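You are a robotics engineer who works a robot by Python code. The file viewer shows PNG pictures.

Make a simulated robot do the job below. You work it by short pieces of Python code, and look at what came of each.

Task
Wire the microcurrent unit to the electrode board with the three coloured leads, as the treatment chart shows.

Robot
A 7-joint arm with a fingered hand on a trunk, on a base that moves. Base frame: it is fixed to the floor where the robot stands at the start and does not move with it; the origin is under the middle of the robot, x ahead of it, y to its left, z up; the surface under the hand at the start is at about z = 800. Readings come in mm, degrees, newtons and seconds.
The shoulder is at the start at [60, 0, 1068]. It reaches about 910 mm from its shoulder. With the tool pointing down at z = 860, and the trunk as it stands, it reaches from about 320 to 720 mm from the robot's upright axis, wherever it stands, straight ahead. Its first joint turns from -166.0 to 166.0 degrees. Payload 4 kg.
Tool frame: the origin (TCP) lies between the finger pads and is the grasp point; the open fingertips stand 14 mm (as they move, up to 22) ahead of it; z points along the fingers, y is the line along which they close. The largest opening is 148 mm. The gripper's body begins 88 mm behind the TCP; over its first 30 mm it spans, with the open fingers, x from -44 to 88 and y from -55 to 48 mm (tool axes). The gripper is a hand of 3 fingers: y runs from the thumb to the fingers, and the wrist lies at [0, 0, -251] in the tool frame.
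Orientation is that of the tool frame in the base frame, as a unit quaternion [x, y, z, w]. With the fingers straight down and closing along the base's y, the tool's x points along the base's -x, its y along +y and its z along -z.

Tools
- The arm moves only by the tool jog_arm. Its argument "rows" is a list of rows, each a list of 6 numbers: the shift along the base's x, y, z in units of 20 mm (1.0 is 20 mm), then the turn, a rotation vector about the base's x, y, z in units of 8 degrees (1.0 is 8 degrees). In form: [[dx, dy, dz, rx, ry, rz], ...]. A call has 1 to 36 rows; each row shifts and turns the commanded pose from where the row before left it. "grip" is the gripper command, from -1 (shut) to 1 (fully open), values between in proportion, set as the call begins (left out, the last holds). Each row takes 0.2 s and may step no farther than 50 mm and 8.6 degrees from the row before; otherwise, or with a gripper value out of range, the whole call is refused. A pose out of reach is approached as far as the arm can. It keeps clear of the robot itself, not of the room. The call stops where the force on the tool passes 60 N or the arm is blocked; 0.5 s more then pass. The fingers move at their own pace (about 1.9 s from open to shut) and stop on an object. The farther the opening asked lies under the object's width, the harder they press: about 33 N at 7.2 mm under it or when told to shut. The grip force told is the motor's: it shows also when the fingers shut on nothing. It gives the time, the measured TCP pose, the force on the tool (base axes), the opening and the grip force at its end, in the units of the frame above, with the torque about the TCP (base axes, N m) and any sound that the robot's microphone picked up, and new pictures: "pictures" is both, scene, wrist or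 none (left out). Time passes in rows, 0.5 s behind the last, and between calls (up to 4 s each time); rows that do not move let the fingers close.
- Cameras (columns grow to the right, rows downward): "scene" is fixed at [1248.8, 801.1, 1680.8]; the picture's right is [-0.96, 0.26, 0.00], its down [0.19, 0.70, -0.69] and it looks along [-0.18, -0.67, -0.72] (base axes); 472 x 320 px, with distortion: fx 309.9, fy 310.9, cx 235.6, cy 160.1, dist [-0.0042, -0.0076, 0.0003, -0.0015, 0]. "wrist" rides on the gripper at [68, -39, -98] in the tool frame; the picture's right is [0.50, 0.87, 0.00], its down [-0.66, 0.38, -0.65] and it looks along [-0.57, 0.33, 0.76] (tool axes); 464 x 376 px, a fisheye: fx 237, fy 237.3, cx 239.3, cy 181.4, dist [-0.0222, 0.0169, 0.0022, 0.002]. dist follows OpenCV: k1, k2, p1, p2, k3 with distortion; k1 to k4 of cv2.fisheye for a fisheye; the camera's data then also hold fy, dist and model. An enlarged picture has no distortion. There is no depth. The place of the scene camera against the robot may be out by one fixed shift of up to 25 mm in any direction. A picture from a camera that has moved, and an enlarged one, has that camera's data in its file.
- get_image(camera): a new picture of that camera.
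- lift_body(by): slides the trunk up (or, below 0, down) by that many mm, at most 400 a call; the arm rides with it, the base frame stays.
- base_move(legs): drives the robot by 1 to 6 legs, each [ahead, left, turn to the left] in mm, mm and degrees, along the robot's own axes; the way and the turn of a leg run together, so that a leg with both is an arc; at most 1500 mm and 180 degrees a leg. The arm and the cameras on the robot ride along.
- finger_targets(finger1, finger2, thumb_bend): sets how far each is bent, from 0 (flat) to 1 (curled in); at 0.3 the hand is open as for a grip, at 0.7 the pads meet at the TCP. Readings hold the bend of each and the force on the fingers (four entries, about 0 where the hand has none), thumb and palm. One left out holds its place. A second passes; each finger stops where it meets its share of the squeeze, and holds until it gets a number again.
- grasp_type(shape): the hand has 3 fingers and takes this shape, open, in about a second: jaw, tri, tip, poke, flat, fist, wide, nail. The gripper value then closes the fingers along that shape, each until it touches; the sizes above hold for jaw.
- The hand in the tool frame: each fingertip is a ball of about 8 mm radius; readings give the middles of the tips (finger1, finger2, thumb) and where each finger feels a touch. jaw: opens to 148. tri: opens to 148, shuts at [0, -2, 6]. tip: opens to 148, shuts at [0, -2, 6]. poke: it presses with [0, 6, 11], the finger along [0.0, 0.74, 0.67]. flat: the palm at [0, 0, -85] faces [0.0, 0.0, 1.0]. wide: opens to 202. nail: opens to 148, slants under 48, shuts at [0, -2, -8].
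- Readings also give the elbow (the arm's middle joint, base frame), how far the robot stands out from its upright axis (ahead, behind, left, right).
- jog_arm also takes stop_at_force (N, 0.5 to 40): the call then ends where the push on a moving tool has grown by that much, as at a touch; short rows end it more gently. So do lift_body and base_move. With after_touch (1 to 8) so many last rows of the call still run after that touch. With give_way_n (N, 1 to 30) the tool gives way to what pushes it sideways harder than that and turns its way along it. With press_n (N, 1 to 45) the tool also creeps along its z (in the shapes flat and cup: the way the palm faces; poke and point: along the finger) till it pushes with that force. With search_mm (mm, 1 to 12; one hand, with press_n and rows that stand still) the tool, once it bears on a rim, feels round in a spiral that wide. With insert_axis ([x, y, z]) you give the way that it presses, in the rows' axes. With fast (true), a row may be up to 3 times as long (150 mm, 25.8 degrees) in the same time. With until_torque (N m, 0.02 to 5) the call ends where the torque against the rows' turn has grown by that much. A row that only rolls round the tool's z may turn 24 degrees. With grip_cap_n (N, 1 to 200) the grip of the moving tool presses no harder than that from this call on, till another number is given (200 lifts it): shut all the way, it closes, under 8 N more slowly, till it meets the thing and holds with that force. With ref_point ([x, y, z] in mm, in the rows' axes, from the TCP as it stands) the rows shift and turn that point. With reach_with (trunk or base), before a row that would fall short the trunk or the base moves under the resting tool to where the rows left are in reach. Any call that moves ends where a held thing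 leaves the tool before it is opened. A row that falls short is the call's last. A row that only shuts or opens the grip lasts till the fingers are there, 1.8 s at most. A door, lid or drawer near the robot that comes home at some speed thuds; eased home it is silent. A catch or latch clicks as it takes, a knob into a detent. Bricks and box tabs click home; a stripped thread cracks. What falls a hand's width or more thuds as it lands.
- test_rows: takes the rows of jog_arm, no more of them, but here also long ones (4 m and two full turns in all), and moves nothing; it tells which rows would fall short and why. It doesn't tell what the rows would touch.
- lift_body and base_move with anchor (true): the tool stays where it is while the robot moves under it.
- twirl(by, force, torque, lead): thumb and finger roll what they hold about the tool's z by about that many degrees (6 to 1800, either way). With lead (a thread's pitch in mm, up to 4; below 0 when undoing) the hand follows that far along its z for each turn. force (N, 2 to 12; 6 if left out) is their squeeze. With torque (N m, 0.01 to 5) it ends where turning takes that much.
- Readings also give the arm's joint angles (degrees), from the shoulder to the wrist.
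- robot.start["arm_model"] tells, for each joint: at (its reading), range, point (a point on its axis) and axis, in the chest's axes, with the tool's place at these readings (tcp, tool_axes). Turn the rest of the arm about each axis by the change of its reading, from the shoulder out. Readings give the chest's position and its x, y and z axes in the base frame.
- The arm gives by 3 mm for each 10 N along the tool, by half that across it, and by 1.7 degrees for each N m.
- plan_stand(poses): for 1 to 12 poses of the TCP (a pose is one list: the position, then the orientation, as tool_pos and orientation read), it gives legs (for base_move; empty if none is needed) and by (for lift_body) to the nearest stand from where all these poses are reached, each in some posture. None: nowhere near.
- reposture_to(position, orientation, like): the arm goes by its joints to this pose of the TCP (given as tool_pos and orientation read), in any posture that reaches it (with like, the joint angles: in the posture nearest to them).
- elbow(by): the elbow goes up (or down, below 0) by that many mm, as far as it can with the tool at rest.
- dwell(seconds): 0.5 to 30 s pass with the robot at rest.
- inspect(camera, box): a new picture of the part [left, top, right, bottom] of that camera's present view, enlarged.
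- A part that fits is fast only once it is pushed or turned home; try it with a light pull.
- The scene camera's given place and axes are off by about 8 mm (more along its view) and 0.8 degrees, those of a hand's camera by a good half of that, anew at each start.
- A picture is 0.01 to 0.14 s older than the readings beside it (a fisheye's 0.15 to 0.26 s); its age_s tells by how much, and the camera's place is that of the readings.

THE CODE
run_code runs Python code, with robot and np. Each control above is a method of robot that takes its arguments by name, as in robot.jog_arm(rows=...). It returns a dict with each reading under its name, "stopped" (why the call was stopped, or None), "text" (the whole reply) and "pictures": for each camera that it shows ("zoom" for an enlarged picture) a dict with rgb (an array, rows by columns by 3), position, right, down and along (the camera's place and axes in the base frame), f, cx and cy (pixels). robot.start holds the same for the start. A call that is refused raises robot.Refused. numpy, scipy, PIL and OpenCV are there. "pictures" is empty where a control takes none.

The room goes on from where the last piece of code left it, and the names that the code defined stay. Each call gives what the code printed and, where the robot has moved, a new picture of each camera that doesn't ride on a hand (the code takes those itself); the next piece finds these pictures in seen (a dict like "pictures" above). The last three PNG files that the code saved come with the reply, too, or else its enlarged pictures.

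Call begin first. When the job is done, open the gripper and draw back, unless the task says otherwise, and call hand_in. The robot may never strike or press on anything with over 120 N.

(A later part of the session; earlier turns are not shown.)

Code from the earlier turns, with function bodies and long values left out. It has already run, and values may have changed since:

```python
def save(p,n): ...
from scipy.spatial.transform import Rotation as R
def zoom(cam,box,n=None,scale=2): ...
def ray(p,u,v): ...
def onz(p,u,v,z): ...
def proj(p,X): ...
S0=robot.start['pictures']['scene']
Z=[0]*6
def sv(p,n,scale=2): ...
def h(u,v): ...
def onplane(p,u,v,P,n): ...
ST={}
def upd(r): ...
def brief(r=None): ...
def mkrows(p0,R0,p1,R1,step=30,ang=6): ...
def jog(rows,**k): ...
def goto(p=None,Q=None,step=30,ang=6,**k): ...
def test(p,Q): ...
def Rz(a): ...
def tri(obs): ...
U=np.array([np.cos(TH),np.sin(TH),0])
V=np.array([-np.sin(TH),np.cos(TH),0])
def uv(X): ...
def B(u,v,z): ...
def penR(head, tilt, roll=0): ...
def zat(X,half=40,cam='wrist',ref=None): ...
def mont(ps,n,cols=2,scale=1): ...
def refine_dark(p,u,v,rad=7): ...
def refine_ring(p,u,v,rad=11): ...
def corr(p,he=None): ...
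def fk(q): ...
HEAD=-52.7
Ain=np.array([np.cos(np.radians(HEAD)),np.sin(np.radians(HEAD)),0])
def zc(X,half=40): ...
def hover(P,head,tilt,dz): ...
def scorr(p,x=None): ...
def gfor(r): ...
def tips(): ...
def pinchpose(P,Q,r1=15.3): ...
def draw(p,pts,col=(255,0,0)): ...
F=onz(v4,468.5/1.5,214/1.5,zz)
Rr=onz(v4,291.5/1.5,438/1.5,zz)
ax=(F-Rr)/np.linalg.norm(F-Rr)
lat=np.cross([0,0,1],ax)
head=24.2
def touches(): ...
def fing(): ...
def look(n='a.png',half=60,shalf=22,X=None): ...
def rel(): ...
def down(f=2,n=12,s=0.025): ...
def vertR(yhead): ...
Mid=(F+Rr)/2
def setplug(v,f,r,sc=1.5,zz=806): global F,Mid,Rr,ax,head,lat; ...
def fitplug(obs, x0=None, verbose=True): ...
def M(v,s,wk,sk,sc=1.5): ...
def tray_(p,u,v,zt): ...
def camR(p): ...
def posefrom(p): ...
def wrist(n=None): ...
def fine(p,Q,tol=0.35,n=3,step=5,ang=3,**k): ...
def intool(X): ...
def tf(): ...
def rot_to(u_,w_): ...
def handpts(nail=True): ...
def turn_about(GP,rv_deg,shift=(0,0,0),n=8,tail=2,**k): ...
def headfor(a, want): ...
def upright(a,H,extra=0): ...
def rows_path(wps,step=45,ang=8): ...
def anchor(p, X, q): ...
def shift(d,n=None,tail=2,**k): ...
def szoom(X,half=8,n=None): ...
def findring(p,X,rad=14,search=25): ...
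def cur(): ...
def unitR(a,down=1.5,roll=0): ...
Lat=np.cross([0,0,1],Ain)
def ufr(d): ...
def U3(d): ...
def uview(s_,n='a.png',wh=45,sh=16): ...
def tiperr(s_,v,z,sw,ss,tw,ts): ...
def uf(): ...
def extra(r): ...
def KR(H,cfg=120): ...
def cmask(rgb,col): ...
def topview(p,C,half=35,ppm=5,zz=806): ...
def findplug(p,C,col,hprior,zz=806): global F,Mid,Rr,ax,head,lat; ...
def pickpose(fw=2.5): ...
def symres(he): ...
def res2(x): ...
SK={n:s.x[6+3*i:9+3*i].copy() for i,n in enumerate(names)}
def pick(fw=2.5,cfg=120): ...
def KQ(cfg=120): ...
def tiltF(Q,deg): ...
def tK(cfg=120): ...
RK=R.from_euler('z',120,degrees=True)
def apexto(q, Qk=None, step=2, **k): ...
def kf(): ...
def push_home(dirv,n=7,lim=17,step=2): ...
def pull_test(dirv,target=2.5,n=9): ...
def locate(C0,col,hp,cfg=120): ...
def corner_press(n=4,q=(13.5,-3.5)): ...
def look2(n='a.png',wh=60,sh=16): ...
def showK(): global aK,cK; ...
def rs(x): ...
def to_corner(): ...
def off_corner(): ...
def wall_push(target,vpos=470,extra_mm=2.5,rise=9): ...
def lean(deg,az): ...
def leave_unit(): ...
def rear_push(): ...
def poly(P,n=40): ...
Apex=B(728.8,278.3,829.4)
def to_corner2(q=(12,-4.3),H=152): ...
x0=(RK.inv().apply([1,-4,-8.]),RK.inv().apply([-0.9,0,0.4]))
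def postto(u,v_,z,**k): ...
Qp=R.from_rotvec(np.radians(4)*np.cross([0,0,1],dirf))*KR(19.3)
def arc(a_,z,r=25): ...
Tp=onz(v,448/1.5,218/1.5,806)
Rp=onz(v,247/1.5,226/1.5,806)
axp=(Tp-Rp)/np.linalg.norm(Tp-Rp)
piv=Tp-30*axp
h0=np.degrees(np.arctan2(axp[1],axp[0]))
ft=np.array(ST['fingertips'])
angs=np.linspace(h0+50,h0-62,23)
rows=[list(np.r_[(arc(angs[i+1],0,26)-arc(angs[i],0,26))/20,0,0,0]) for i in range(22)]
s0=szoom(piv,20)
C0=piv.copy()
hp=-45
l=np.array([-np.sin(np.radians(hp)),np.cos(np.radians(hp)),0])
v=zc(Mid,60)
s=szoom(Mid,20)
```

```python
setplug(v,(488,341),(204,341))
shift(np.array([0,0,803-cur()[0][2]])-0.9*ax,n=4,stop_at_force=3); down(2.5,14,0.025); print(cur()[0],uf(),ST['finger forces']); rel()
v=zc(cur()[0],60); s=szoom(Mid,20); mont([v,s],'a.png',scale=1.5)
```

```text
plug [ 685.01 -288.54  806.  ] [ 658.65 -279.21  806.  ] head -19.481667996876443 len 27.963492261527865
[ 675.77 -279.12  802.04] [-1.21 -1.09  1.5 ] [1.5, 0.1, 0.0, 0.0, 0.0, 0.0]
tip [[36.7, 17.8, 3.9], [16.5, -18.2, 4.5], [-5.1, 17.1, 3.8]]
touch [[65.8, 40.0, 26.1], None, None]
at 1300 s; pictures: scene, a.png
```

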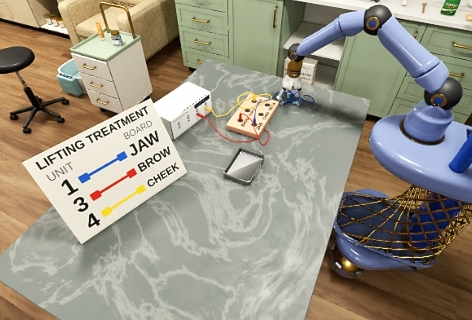

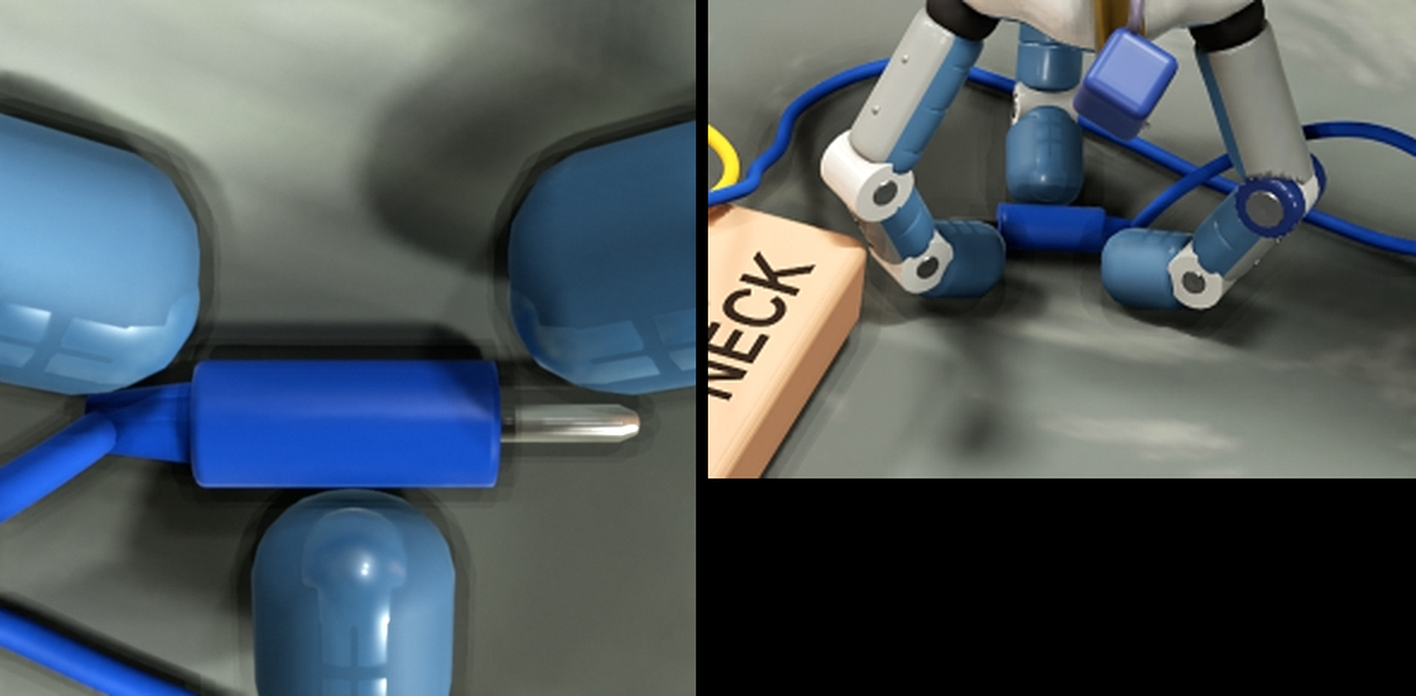

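```python
jog([Z]*4,grip=gfor(20.5)); print(uf(),ST['finger forces'])
down(2.5,14,0.025); print(cur()[0],uf(),ST['finger forces']); rel()
v=zc(cur()[0],60); s=szoom(Mid,20); mont([v,s],'a.png',scale=1.5)
```

```text
[ 0.08 -0.35  0.23] [0.0, 0.0, 0.1, 0.1, 0.0, 0.0]
[ 675.43 -279.46  798.46] [0.32 0.26 0.6 ] [1.1, 0.0, 0.0, 0.0, 0.1, 0.0]
tip [[33.1, 16.1, 0.4], [16.1, -16.2, 0.3], [-1.4, 15.1, 0.7]]
touch [[65.1, 40.2, 24.8], None, None]
at 1304 s; pictures: scene, a.png
```

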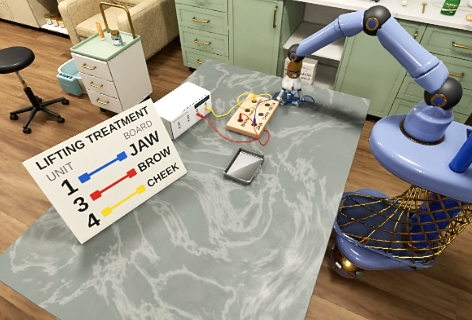

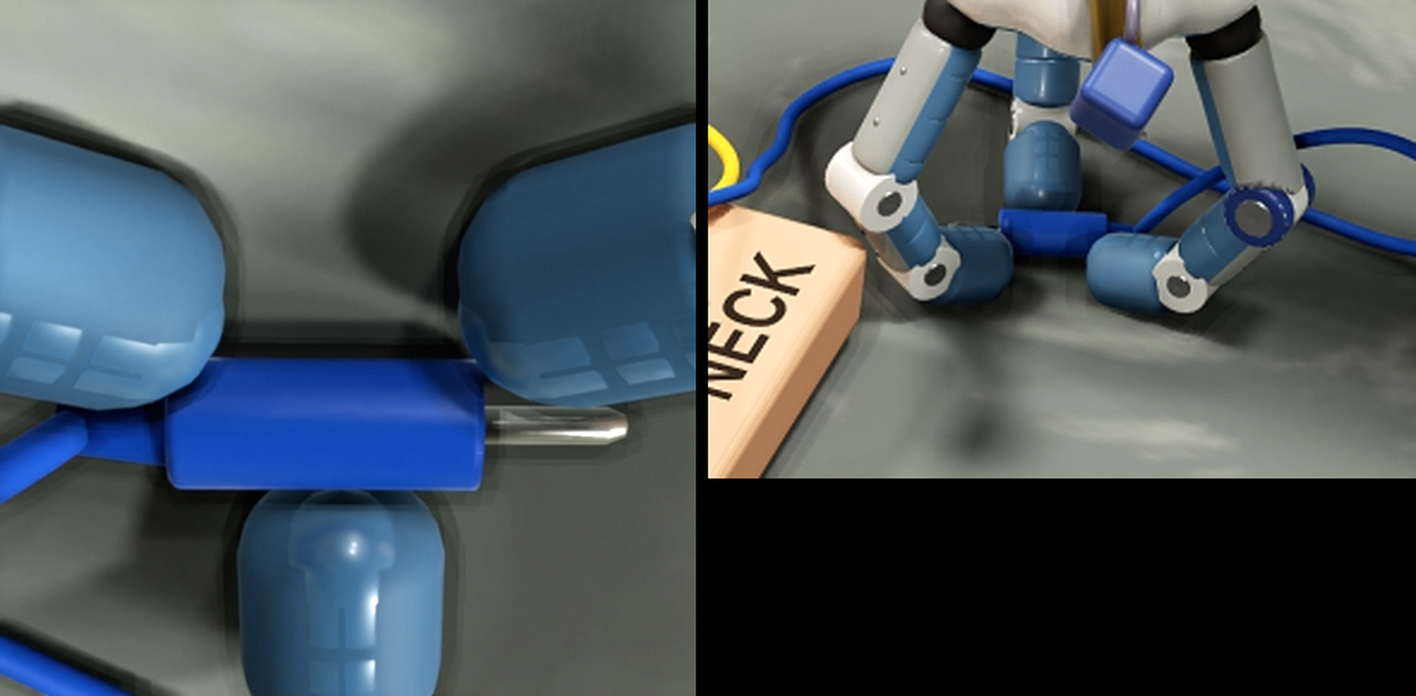

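```python
upd(robot.jog_arm(rows=[Z]*8,grip=-1,grip_cap_n=5,press_n=3)); rel(); print(ST['finger forces'],ST['tool_pos'])
jog([[0,0,0.4,0,0,0]]*4+[Z]); fing(); print(tK())
v=zc(cur()[0],55); s=szoom(cur()[0],26); mont([v,s],'a.png',scale=1.5)
```

```text
tip [[28.2, 13.3, 2.1], [16.9, -11.9, 1.5], [4.8, 12.3, 1.4]]
touch [[27.5, 7.5, 0.1], [16.8, -8.1, -1.3], [5.4, 6.3, 0.2]]
[3.6, 5.5, 0.0, 0.0, 1.6, 0.0] [676.4, -280.0, 799.0]
bend [0.72, 0.71, 0.6] ff [3.0, 4.2, 0.0, 0.0, 1.5, 0.1] tips [[11.9, 6.7, -8.3], [-14.5, 7.5, -8.9], [0.5, -14.0, -8.9]] touch [[6.4, 8.2, -8.1], [-9.8, 5.3, -7.0], [-5.9, -10.7, -8.8]] gf 4.6
[[-10.3, 1.4, -8.1], [0.3, -11.1, -7.0], [12.2, 0.2, -8.8]]
at 1308 s; pictures: scene, a.png
```

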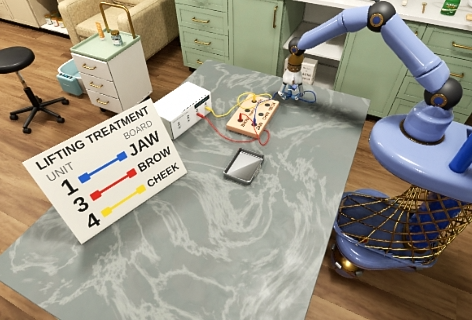

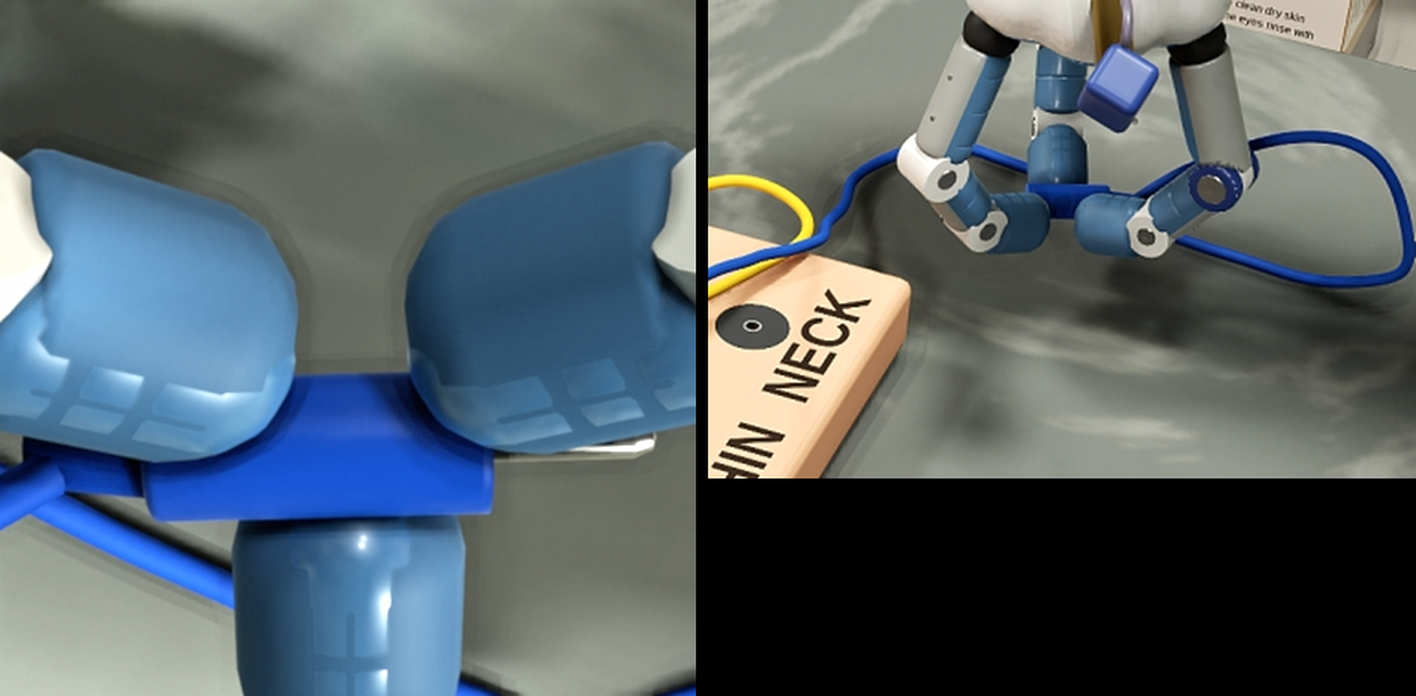

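```python
goto(B(690,250,846),KR(65),step=6,ang=4); print(ST['finger forces'])
H=152; QK=vertR(H+90); pc=Apex-QK.apply([13,-4.2,0])
goto(np.r_[pc[:2],846],KR(H),step=6,ang=4); goto(np.r_[pc[:2],838],KR(H),step=4); jog([Z,Z]); print(ST['finger forces'],tK(),ST['joint angles'])
v,s=look2(wh=75,sh=28); print(proj(v,Apex)*1.5,KQ().inv().apply(Apex-cur()[0]))
```

```text
[2.9, 5.1, 0.1, 0.0, 2.3, 0.1]
[3.0, 5.0, 0.1, 0.0, 2.2, 0.0] [[-9.0, 0.8, -5.8], [0.3, -11.0, -7.0], [11.0, 1.2, -7.5]] [28.5, 60.0, 43.4, 73.5, -42.1, 62.3, -142.9]
[250.65 332.07] [13.35 -4.44  9.62]
at 1319 s; pictures: scene, a.png
```

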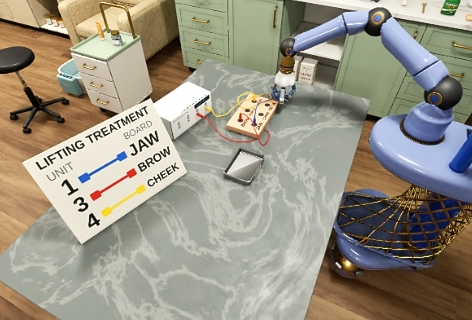

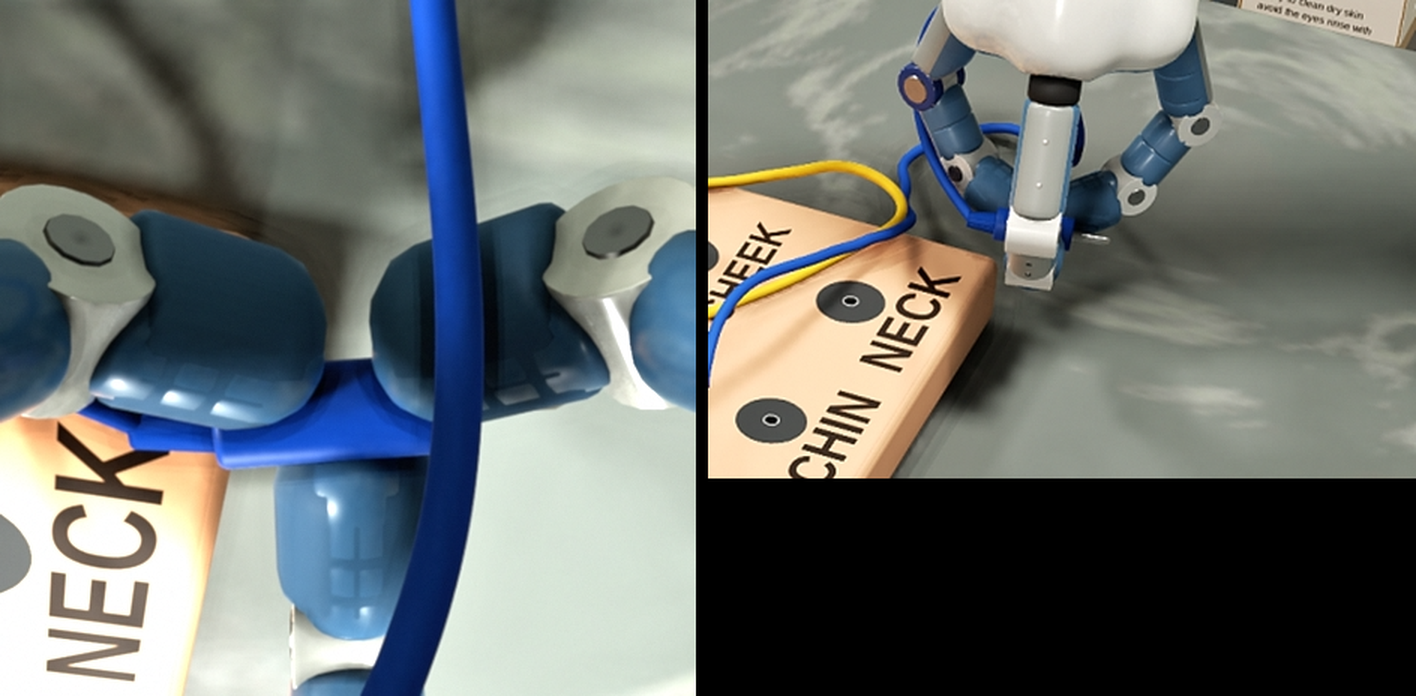

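```python
corner_press(4,(12.7,-4.3))
v,s=look2(wh=55,sh=14)
```

```text
[12.89 -3.16  3.22]
[12.   -4.24  0.76] [ 0.16 -0.33 -1.33] [3.0, 5.5, 0.0, 0.0, 2.7, 0.1] [[-8.9, 1.3, -6.0], [-0.3, -11.1, -7.2], [11.3, 0.9, -7.6]]
[11.97 -4.44 -1.73] [-0.21  0.06 -3.51] [3.5, 6.6, 0.1, 0.0, 3.3, 0.0] [[-7.8, 1.6, -5.4], [0.8, -11.1, -7.4], [9.9, -0.0, -9.2]]
[12.25 -5.18 -4.74] [-0.86  0.42 -3.35] [3.8, 7.0, 0.0, 0.1, 3.0, 0.0] [[-7.9, 1.3, -4.8], [-0.2, -10.2, -7.5], [9.1, -0.6, -11.1]]
[12.78 -4.77 -7.87] [-0.28 -0.89 -2.06] [3.7, 6.0, 0.1, 0.0, 1.8, 0.0] [[-7.6, 2.3, -4.5], [-0.7, -11.2, -9.7], [8.0, -0.8, -11.9]]
at 1326 s; pictures: scene, a.png
```

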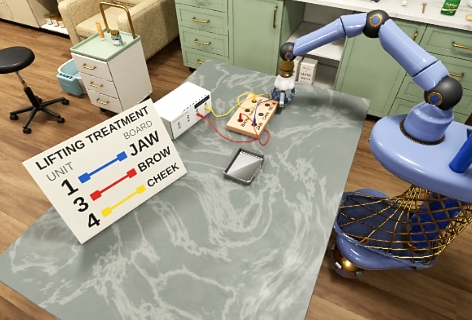

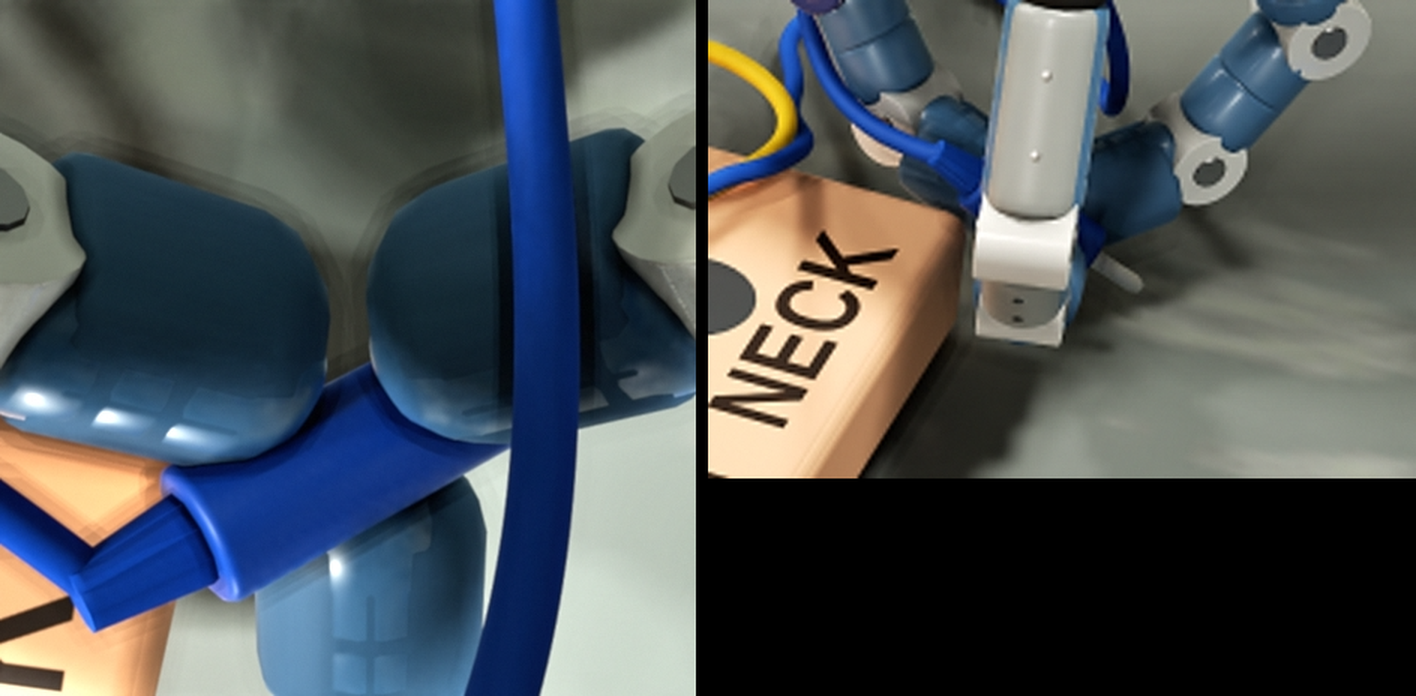

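```python
c,a=fitplug(M(v,s,dict(rear=(197,535),rel=(83,603)),dict(tip=(1141,288),front=(1088,250),rel=(937,153))),x0); showK()
QK=KQ()
for i in range(2):
    shift(QK.apply([1.0,0.2,3]),n=3,stop_at_force=5); print(QK.inv().apply(Apex-cur()[0]),kf(),ST['finger forces'],tK())
    if ST['stopped']: break
v,s=look2(wh=55,sh=14)
```

```text
centre [-5.09  1.55 -6.98] axis [0.5  0.66 0.56] angle to z 55.8 res [-0.   0.2  0.2 -0.2 -0.  -0.1 -0.2  0.1 -0.2 -0.1  0. ]
K centre [ 1.2  -5.19 -6.98] axis [-0.82  0.11  0.56] tip [-21.76  -2.19   8.75] rear low rim [16.2  -7.14 -9.64]
[ 11.64  -4.19 -10.72] [-1.22 -1.13 -1.13] [4.0, 5.2, 0.0, 0.0, 1.0, 0.1] [[-5.6, 0.8, -5.6], [-1.4, -10.0, -9.1], [7.0, -0.5, -12.5]]
[ 11.3   -5.71 -13.54] [-1.05 -0.21 -0.19] [4.0, 4.6, 0.0, 0.0, 1.1, 0.0] [[-6.1, 2.6, -5.0], [-1.1, -9.5, -8.3], [5.5, 0.5, -11.4]]
at 1328 s; pictures: scene, a.png
```

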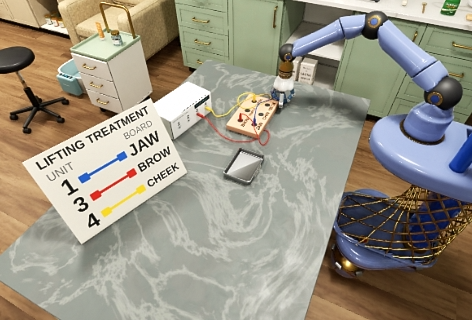

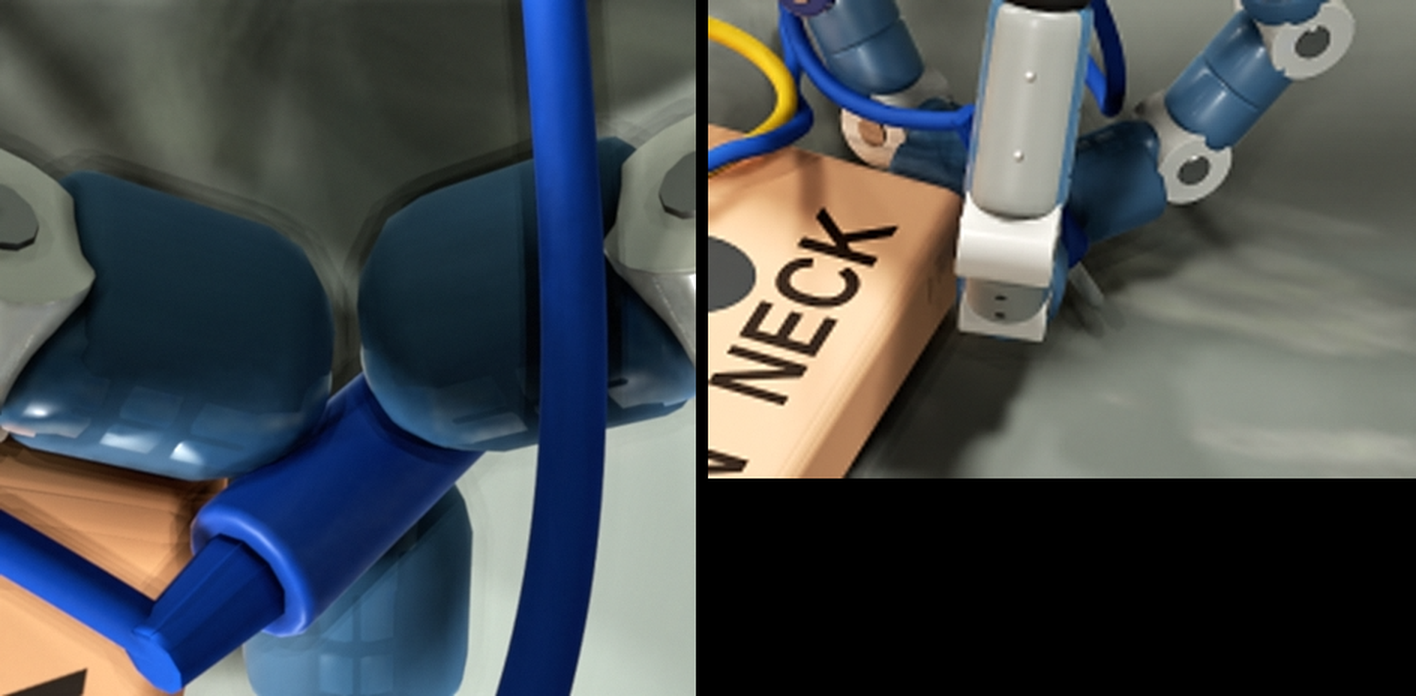

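```python
c,a=fitplug(M(v,s,dict(rear=(252,566),rel=(155,663)),dict(tip=(1099,301),front=(1068,246),rel=(972,114))),(c,a)); showK()
off_corner(); print(tK(),ST['finger forces'])
goto(B(705,300,855),KR(110),step=6,ang=5); jog([Z]); v,s=look2(wh=60,sh=14)
```

```text
centre [-3.04  1.69 -9.15] axis [0.35 0.48 0.81] angle to z 36.3 res [-0.2  0.2  0.5 -0.3  0.2 -0.2 -0.2  0.2 -0.6 -0.2  0. ]
K centre [ 0.05 -3.48 -9.15] axis [-0.59  0.06  0.81] tip [-16.45  -1.71  13.4 ] rear low rim [ 13.35  -4.91 -16.7 ]
[[-6.8, 2.1, -4.7], [-0.1, -9.3, -8.5], [6.7, 0.8, -12.1]] [3.5, 4.4, 0.0, 0.0, 1.5, 0.0]
at 1334 s; pictures: scene, a.png
```

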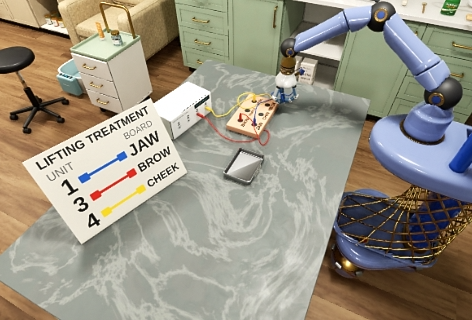

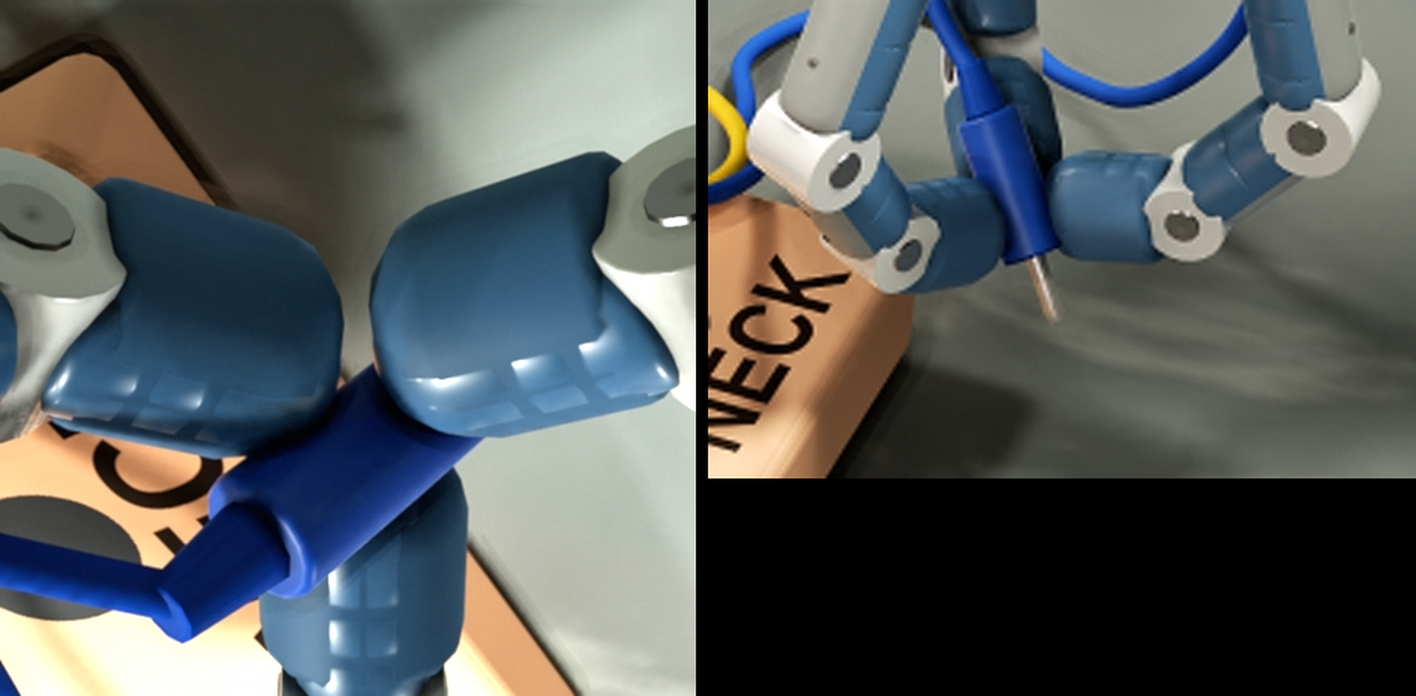

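```python
c,a=fitplug(M(v,s,dict(rear=(260,538),rel=(174,612)),dict(tip=(1052,320),front=(1033,250),rear=(988,120),rel=(971,65))),(c,a)); showK()
Qn=penR(HEAD,77,240); up=RK.apply(Qn.inv().apply([0,0,1])); print('up in K',up,np.degrees(np.arctan2(up[1],up[0])))
for tg in [(0,0),(9,170),(9,150),(12,150)]:
    aa=RK.inv().apply(lean(*tg)); Qu=unitR(aa,4); print(tg,ufr(Qu.apply([0,0,1])),uv(SK['s1']-25*Ain+Qu.apply([0,0,-251])))
wall_push(lean(11,160),vpos=360,rise=7.5,extra_mm=2)
jog([Z]*4,grip=-1,grip_cap_n=10); print(ST['finger forces'],tK())
goto(None,KR(110),ang=5); jog([Z])
v,s=look2(wh=65)
```

```text
centre [-3.6   2.16 -8.26] axis [0.29 0.52 0.8 ] angle to z 36.7 res [-0.2 -0.1  0.2  0.   0.3  0.4 -0.   0.3 -0.2 -0.5 -0.1 -0.2 -0. ]
K centre [-0.08 -4.2  -8.26] axis [-0.6  -0.01  0.8 ] tip [-16.8   -4.53  14.2 ] rear low rim [ 13.34  -3.93 -15.73]
up in K [-0.84  0.49 -0.22] 150.0
(0, 0) [ 1.    0.   -0.07] [764.02 700.71 864.44]
(9, 170) [ 0.98  0.05 -0.22] [766.8  686.55 901.09]
(9, 150) [ 0.97  0.   -0.22] [769.71 699.5  903.39]
(12, 150) [ 0.96 -0.   -0.28] [772.93 698.81 916.11]
H -30.24870738122153 L 27.873555386304496 [706.66 361.4  833.  ] tip z 818.8044143507817
[713.88 360.52 835.43] [ 1.11  0.59 -0.62] [5.2, 5.2, 0.1, 0.1, 1.3, 0.0] [[-6.0, 2.4, -3.7], [-0.8, -9.0, -8.2], [3.6, 0.9, -11.9]]
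[718.66 360.36 837.61] [ 0.38 -0.13 -0.05] [5.1, 6.2, 0.0, 0.1, 1.3, 0.0] [[-5.2, 3.1, -4.2], [-2.3, -9.2, -6.2], [4.0, 0.6, -12.1]]
[723.5  360.6  840.89] [ 1.18 -0.16  0.43] [4.4, 5.5, 0.0, 0.0, 1.8, 0.0] [[-5.3, 3.0, -5.6], [-1.2, -8.5, -7.1], [3.2, 0.7, -9.8]]
[9.3, 10.2, 0.1, 0.0, 5.7, 0.0] [[-6.2, 1.9, -4.5], [-0.5, -8.6, -5.1], [3.2, 1.1, -9.2]]
at 1359 s; pictures: scene, a.png
```

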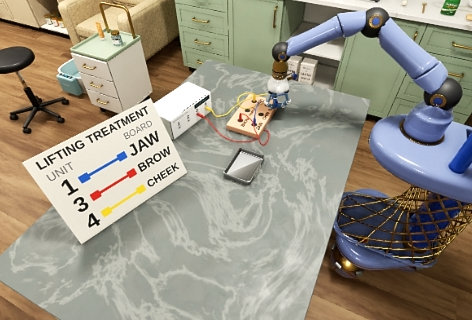

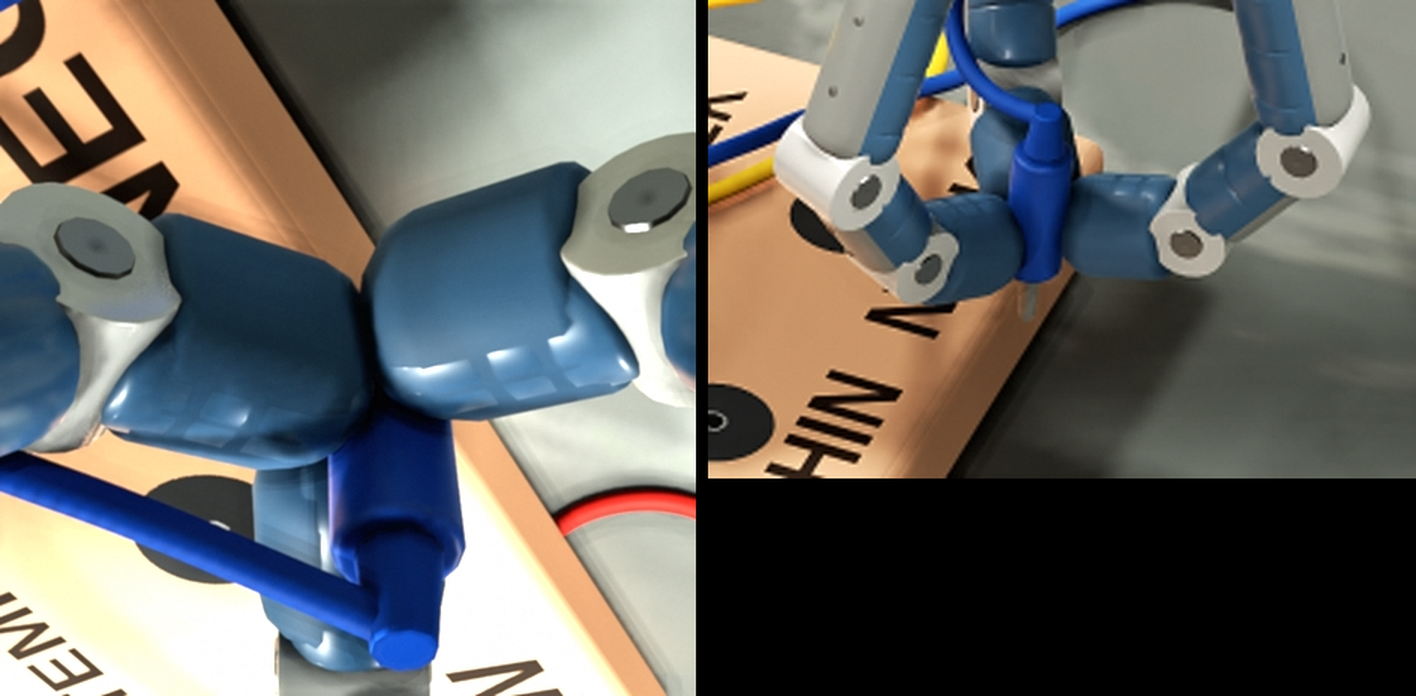

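```python
c,a=fitplug(M(v,s,dict(rear=(398,546),rel=(404,649)),dict(tip=(1027,317),front=(1033,266),rear=(1042,160),rel=(1046,118))),(RK.inv().apply([-2,-3,-8.]),np.array([0,0,1.]))); showK()
print([np.round(RK.apply(f),1) for f in ST['fingertips']],ST['finger forces'])
Qu=unitR(a,7); print(ufr(Qu.apply([0,0,1])))
s=szoom(B(720,300,850),45,'a.png')
```

```text
centre [-2.    4.37 -7.66] axis [ 0.05 -0.08  1.  ] angle to z 5.4 res [-0.1  0.3  0.2 -0.4  0.1  0.1 -0.  -0.1 -0.2 -0.3 -0.3 -0.1 -0. ]
K centre [-2.79 -3.92 -7.66] axis [0.05 0.08 1.  ] tip [-1.48 -1.65 20.22] rear low rim [ -6.58 -10.48 -21.01]
[array([-8.3,  7.6, -8. ]), array([  1.2, -14.4,  -7.8]), array([  6.8,   4.5, -10.2])] [9.1, 10.4, 0.0, 0.0, 5.6, 0.1]
[ 0.99 -0.09 -0.12]
at 1359 s; pictures: a.png
```

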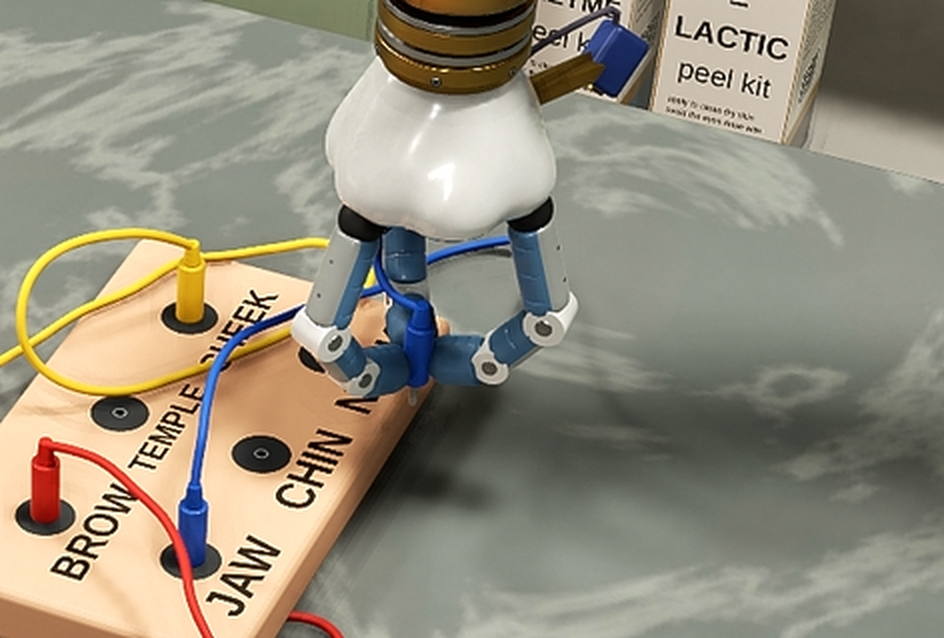

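```python
s=szoom(B(950,720,850),60,'a.png')
sc=scorr(zoom('scene',[60,80,296,240])); 
print([uv(onz(S0,*q,799.4)) for q in [(187,172),(82,243),(174,139),(211,113)]])
tipT=c+28*a
for dn in (7,10):
    Qu=unitR(a,dn); p=SK['s1']-12*Ain-Qu.apply(tipT); print(uv(p),'wrist',uv(p+Qu.apply([0,0,-251])),'cam',uv(p+Qu.apply([68,-39,-98])),[uv(p+Qu.apply([55*np.cos(t),55*np.sin(t),-45])) for t in np.radians([30,150,270])])
    print(robot.plan_stand(poses=[list(np.r_[p+24*Ain,Qu.as_quat()]),list(np.r_[p,Qu.as_quat()])])['text'])
print({k:uv(SK[k]) for k in SK}); print(ST['joint angles'])
```

```text
[array([928.25, 793.5 , 799.4 ]), array([1068.75, 1189.61,  799.4 ]), array([1075.66,  658.29,  799.4 ]), array([1019.98,  435.27,  799.4 ])]
[1003.1   654.03  848.92] wrist [765.38 728.57 879.5 ] cam [935.16 746.63 899.51] [array([966.98, 665.74, 908.99]), array([943.01, 622.76, 827.42]), array([971.44, 713.68, 826.8 ])]
legs: None
by: None
[1003.22  654.    849.95] wrist [767.39 728.14 893.4 ] cam [937.98 746.13 904.77] [array([970.26, 665.18, 911.9 ]), array([942.11, 622.88, 831.32]), array([970.46, 713.82, 830.  ])]
legs: None
by: None
{'brow': array([833.97, 478.73, 829.29]), 'cheek': array([833.35, 327.91, 829.29]), 'chin': array([768.38, 403.63, 829.3 ]), 'jaw': array([768.67, 479.05, 829.29]), 'neck': array([768.01, 328.21, 829.3 ]), 's1': array([1033.39,  643.45,  846.93]), 's2': array([1022.17,  589.74,  846.94]), 's3': array([1010.92,  535.98,  846.94]), 's4': array([999.68, 482.2 , 846.94]), 'temple': array([833.72, 403.36, 829.29])}
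[15.0, 54.8, 34.8, 72.3, -31.9, 62.4, -97.7]
at 1359 s; pictures: scene, a.png
```

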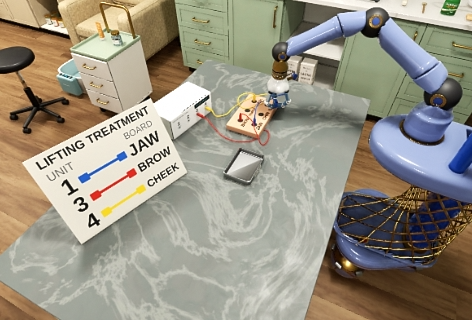

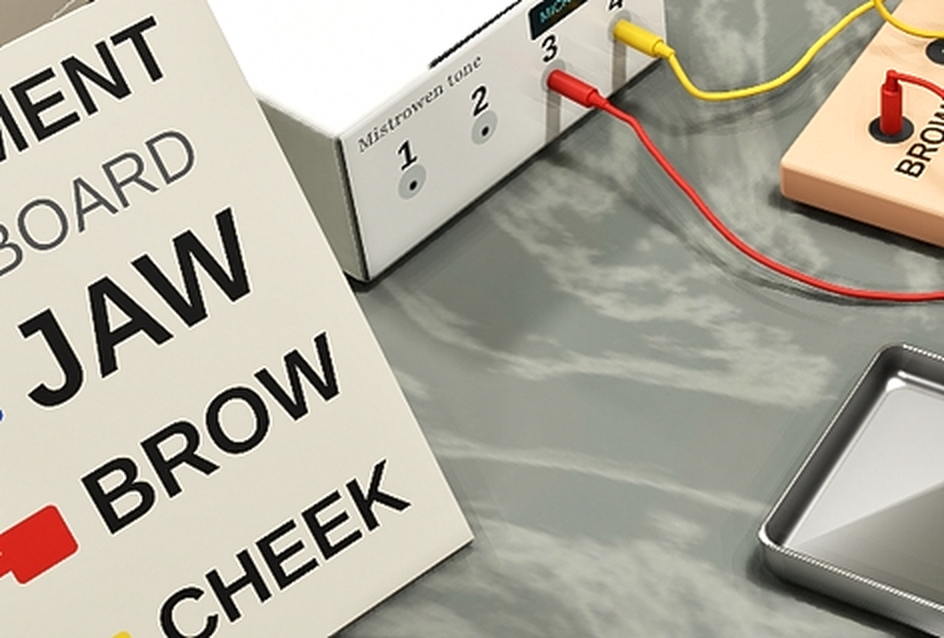

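```python
print(uv(onz(s,472/2,541/2,799.4)),uv(onz(s,365/2,283/2,799.4)))
goto(B(690,350,940),KR(20),step=8,ang=5,stop_at_force=3,grip_cap_n=9); goto(B(680,350,960),KR(-60),step=8,ang=5,stop_at_force=3); print(ST['finger forces'],uf())
r=robot.base_move(legs=[[0,190,0]],stop_at_force=3); upd(r); print(r['stopped'],ST['robot x, y, heading'],uv(np.r_[ST['robot x, y, heading'][:2],0]),ST['finger forces'])
s=szoom(B(720,450,870),50,'a.png')
```

```text
[903.24 809.57 799.4 ] [1049.33  676.53  799.4 ]
[8.2, 9.7, 0.1, 0.0, 5.2, 0.0] [ 0.54 -0.28 -0.5 ]
None [396.1, 327.9, -40.8] [ 86.47 506.89   0.  ] [8.1, 9.6, 0.1, 0.0, 5.1, 0.1]
at 1372 s; pictures: scene, a.png
```

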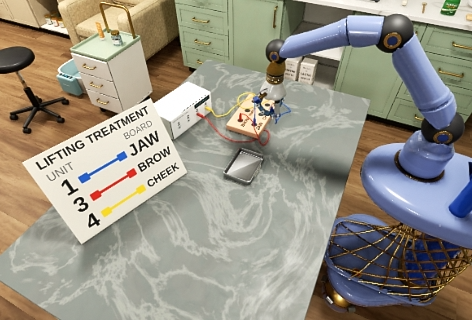

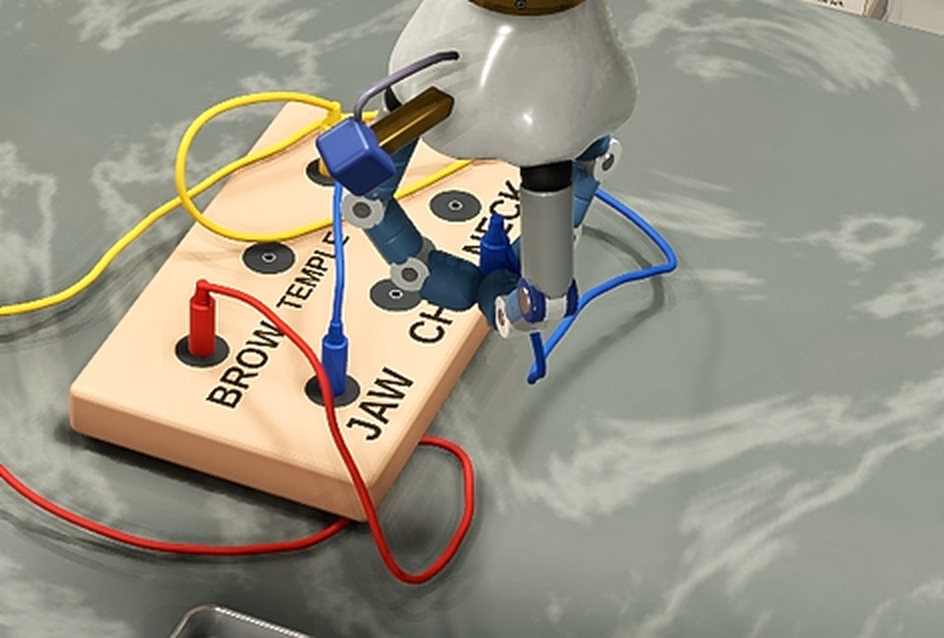

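```python
r=robot.base_move(legs=[[-2,190,0]],stop_at_force=3); upd(r); print(r['stopped'],ST['robot x, y, heading'],uv(np.r_[ST['robot x, y, heading'][:2],0]),ST['finger forces'],uv(cur()[0]))
Qu=unitR(a,9); Qm=penR(-50,35,240); pm=B(800,690,960)
p0,R0=cur()
for dd in (60,12,-6,-16):
    p=SK['s1']-dd*Ain-Qu.apply(tipT)
    rows=mkrows(p0,R0,pm,Qm,60,15)+mkrows(pm,Qm,p,Qu,40,10)
    print(dd,robot.test_rows(rows=rows)['text'][:400])
print(ST['chest position'],ST['trunk travel left (down, up)'])
s=szoom(B(760,600,880),56,'a.png')
```

```text
None [518.2, 474.0, -40.4] [ 83.77 697.27   0.  ] [8.1, 9.6, 0.0, 0.1, 5.2, 0.0] [676.84 732.64 960.11]
60 every row is in reach
fingertips at the last pose, as now bent (base frame): [[1158.0, -113.0, 862.0], [1144.0, -119.0, 843.0], [1159.0, -107.0, 847.0]]
12 every row is in reach
fingertips at the last pose, as now bent (base frame): [[1187.0, -151.0, 862.0], [1174.0, -157.0, 843.0], [1188.0, -145.0, 847.0]]
-6 every row is in reach
fingertips at the last pose, as now bent (base frame): [[1198.0, -166.0, 862.0], [1184.0, -172.0, 843.0], [1199.0, -160.0, 847.0]]
-16 would fall short: row 10 (row 10: the arm is stretched; short by 20.0 mm and 4.0 degrees; the last pose is in reach with the trunk moved by -50.0 mm; with reach_with the robot looks for a place from which the rows are in reach)
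fingertips at the last pose, as now bent (base frame): [[1204.0, -173.0, 862.0], [1191.0, -180.0, 843.0], [1205.0, -168.0, 847.0]]
[519.0, 475.2, 1068.3] [-504.0, 86.0]
at 1376 s; pictures: scene, a.png
```

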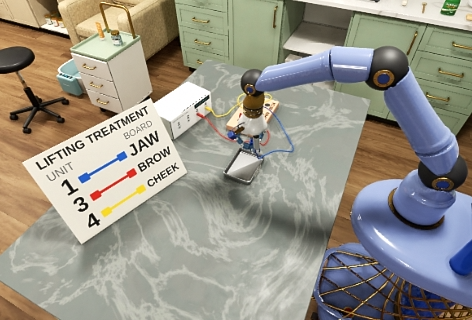

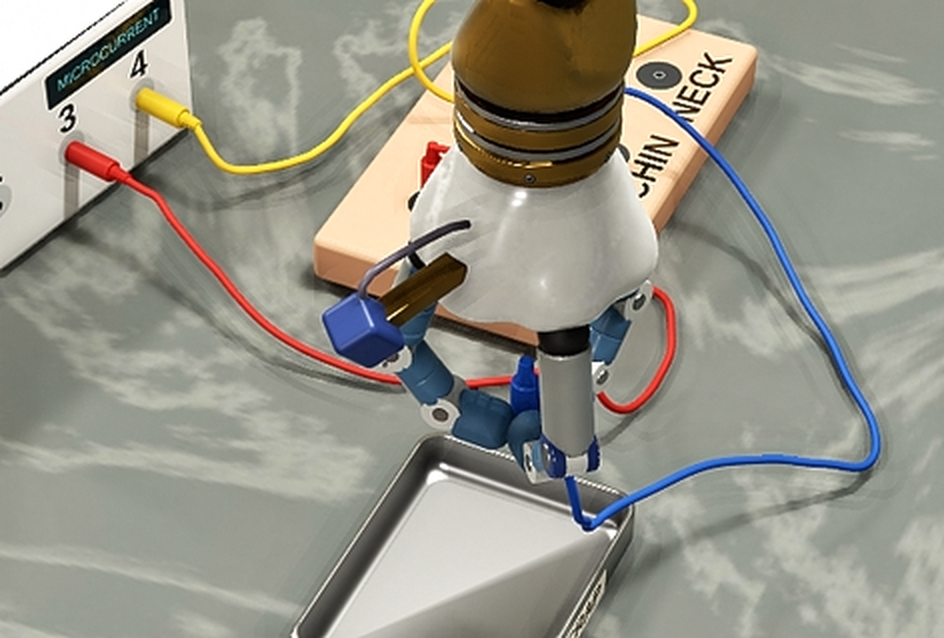

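```python
r=robot.lift_body(by=-80,anchor=True); upd(r); print(r['stopped'],ST['chest position'],uv(cur()[0]),ST['finger forces'],uv(np.array(ST['elbow'])))
goto(pm,Qm,step=10,ang=4,stop_at_force=3); print(uf(),ST['finger forces'],uv(np.array(ST['elbow'])))
p=SK['s1']-75*Ain-Qu.apply(tipT)+[0,0,45]
Q2=R.from_rotvec(np.radians(8)*Lat)*Qu; print(ufr(Q2.apply([0,0,1])))
goto(p,Q2,step=8,ang=3,stop_at_force=3); jog([Z]); print(uf(),ST['finger forces'],uv(np.array(ST['elbow'])),ST['joint angles'],uv(cur()[0]))
v=wrist(); s=szoom(B(850,620,860),66); mont([v,s],'a.png',scale=1.5)
```

```text
None [518.2, 474.6, 991.1] [677.06 732.86 960.21] [8.1, 9.5, 0.1, 0.0, 5.1, 0.0] [ 354.12  712.83 1254.2 ]
goto err [0.3  2.47 0.4 ] 0.15
[ 0.04  0.22 -0.6 ] [8.1, 9.6, 0.0, 0.0, 4.9, 0.0] [ 345.79  718.98 1262.6 ]
[ 0.95 -0.09 -0.29]
[ 0.15  0.18 -0.08] [8.3, 9.6, 0.0, 0.0, 4.6, 0.1] [ 429.64  844.93 1090.  ] [-31.9, 68.9, -53.2, 73.6, 10.3, -12.2, 101.2] [941.66 666.32 893.42]
at 1391 s; pictures: scene, a.png
```

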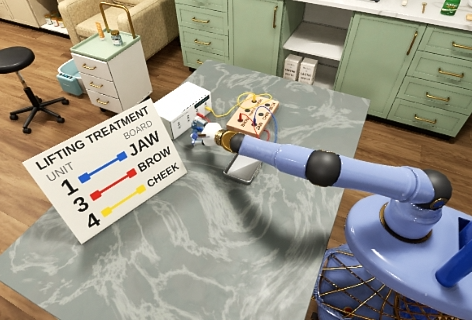

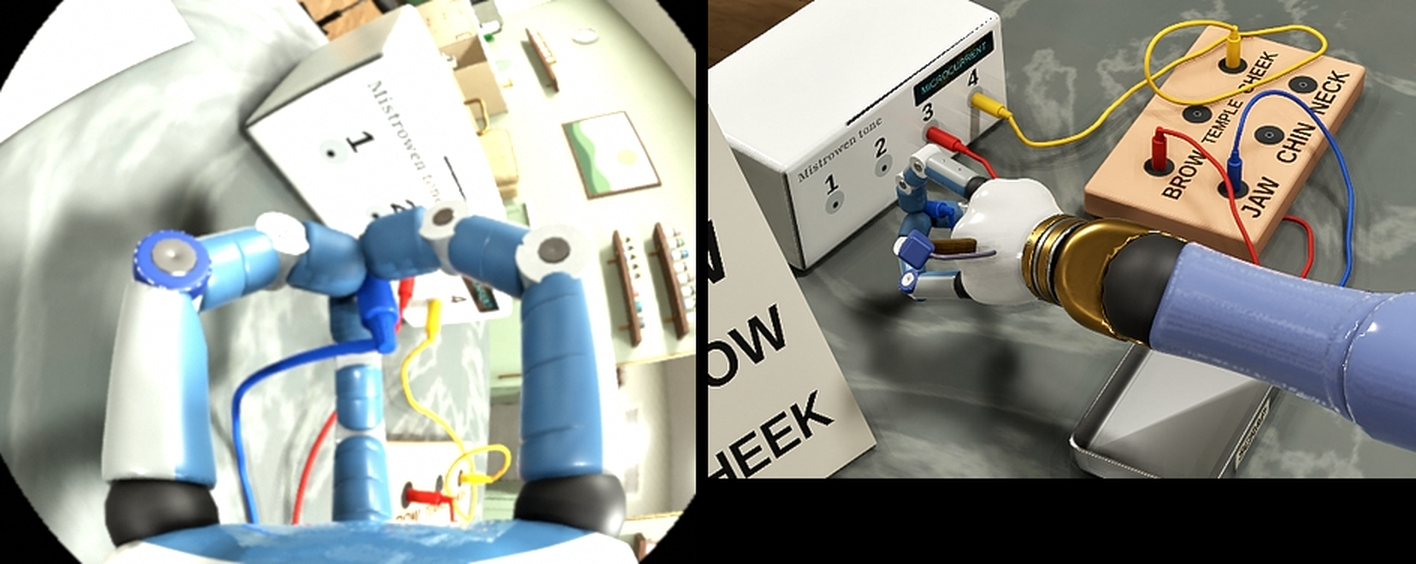

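```python
Qu=unitR(a,9)
p=SK['s1']-45*Ain-Qu.apply(tipT)+[0,0,3]
goto(p,Qu,step=6,ang=2,stop_at_force=2.5); print(uf(),ST['finger forces'],uv(np.array(ST['elbow'])))
p=SK['s1']-14*Ain-Qu.apply(tipT)
goto(p,Qu,step=4,ang=2,stop_at_force=2.5); jog([Z,Z]); print(uf(),ST['finger forces'],uv(np.array(ST['elbow'])),ST['joint angles'],ufr(cur()[0]+cur()[1].apply(tipT)-SK['s1']))
v,z1=uview('s1',wh=60); print(proj(v,SK['s1'])*1.5,proj(z1,SK['s1'])*1.5+[708,0]); t,Q=cur(); print(proj(v,t+Q.apply(tipT))*1.5,proj(z1,t+Q.apply(tipT))*1.5+[708,0])
```

```text
[-0.14 -0.02  0.7 ] [8.3, 9.4, 0.1, 0.0, 4.5, 0.0] [446.57 849.47 992.9 ]
[-0.17 -0.02 -0.33] [8.3, 9.5, 0.1, 0.0, 4.4, 0.1] [458.34 814.48 964.8 ] [-26.3, 92.2, -72.5, 50.2, 37.7, -8.1, 100.8] [-14.91  -0.89   0.01]
[358.8  313.74] [1004.43  204.97]
[353.55 407.55] [1065.43  233.09]
at 1396 s; pictures: scene, a.png
```

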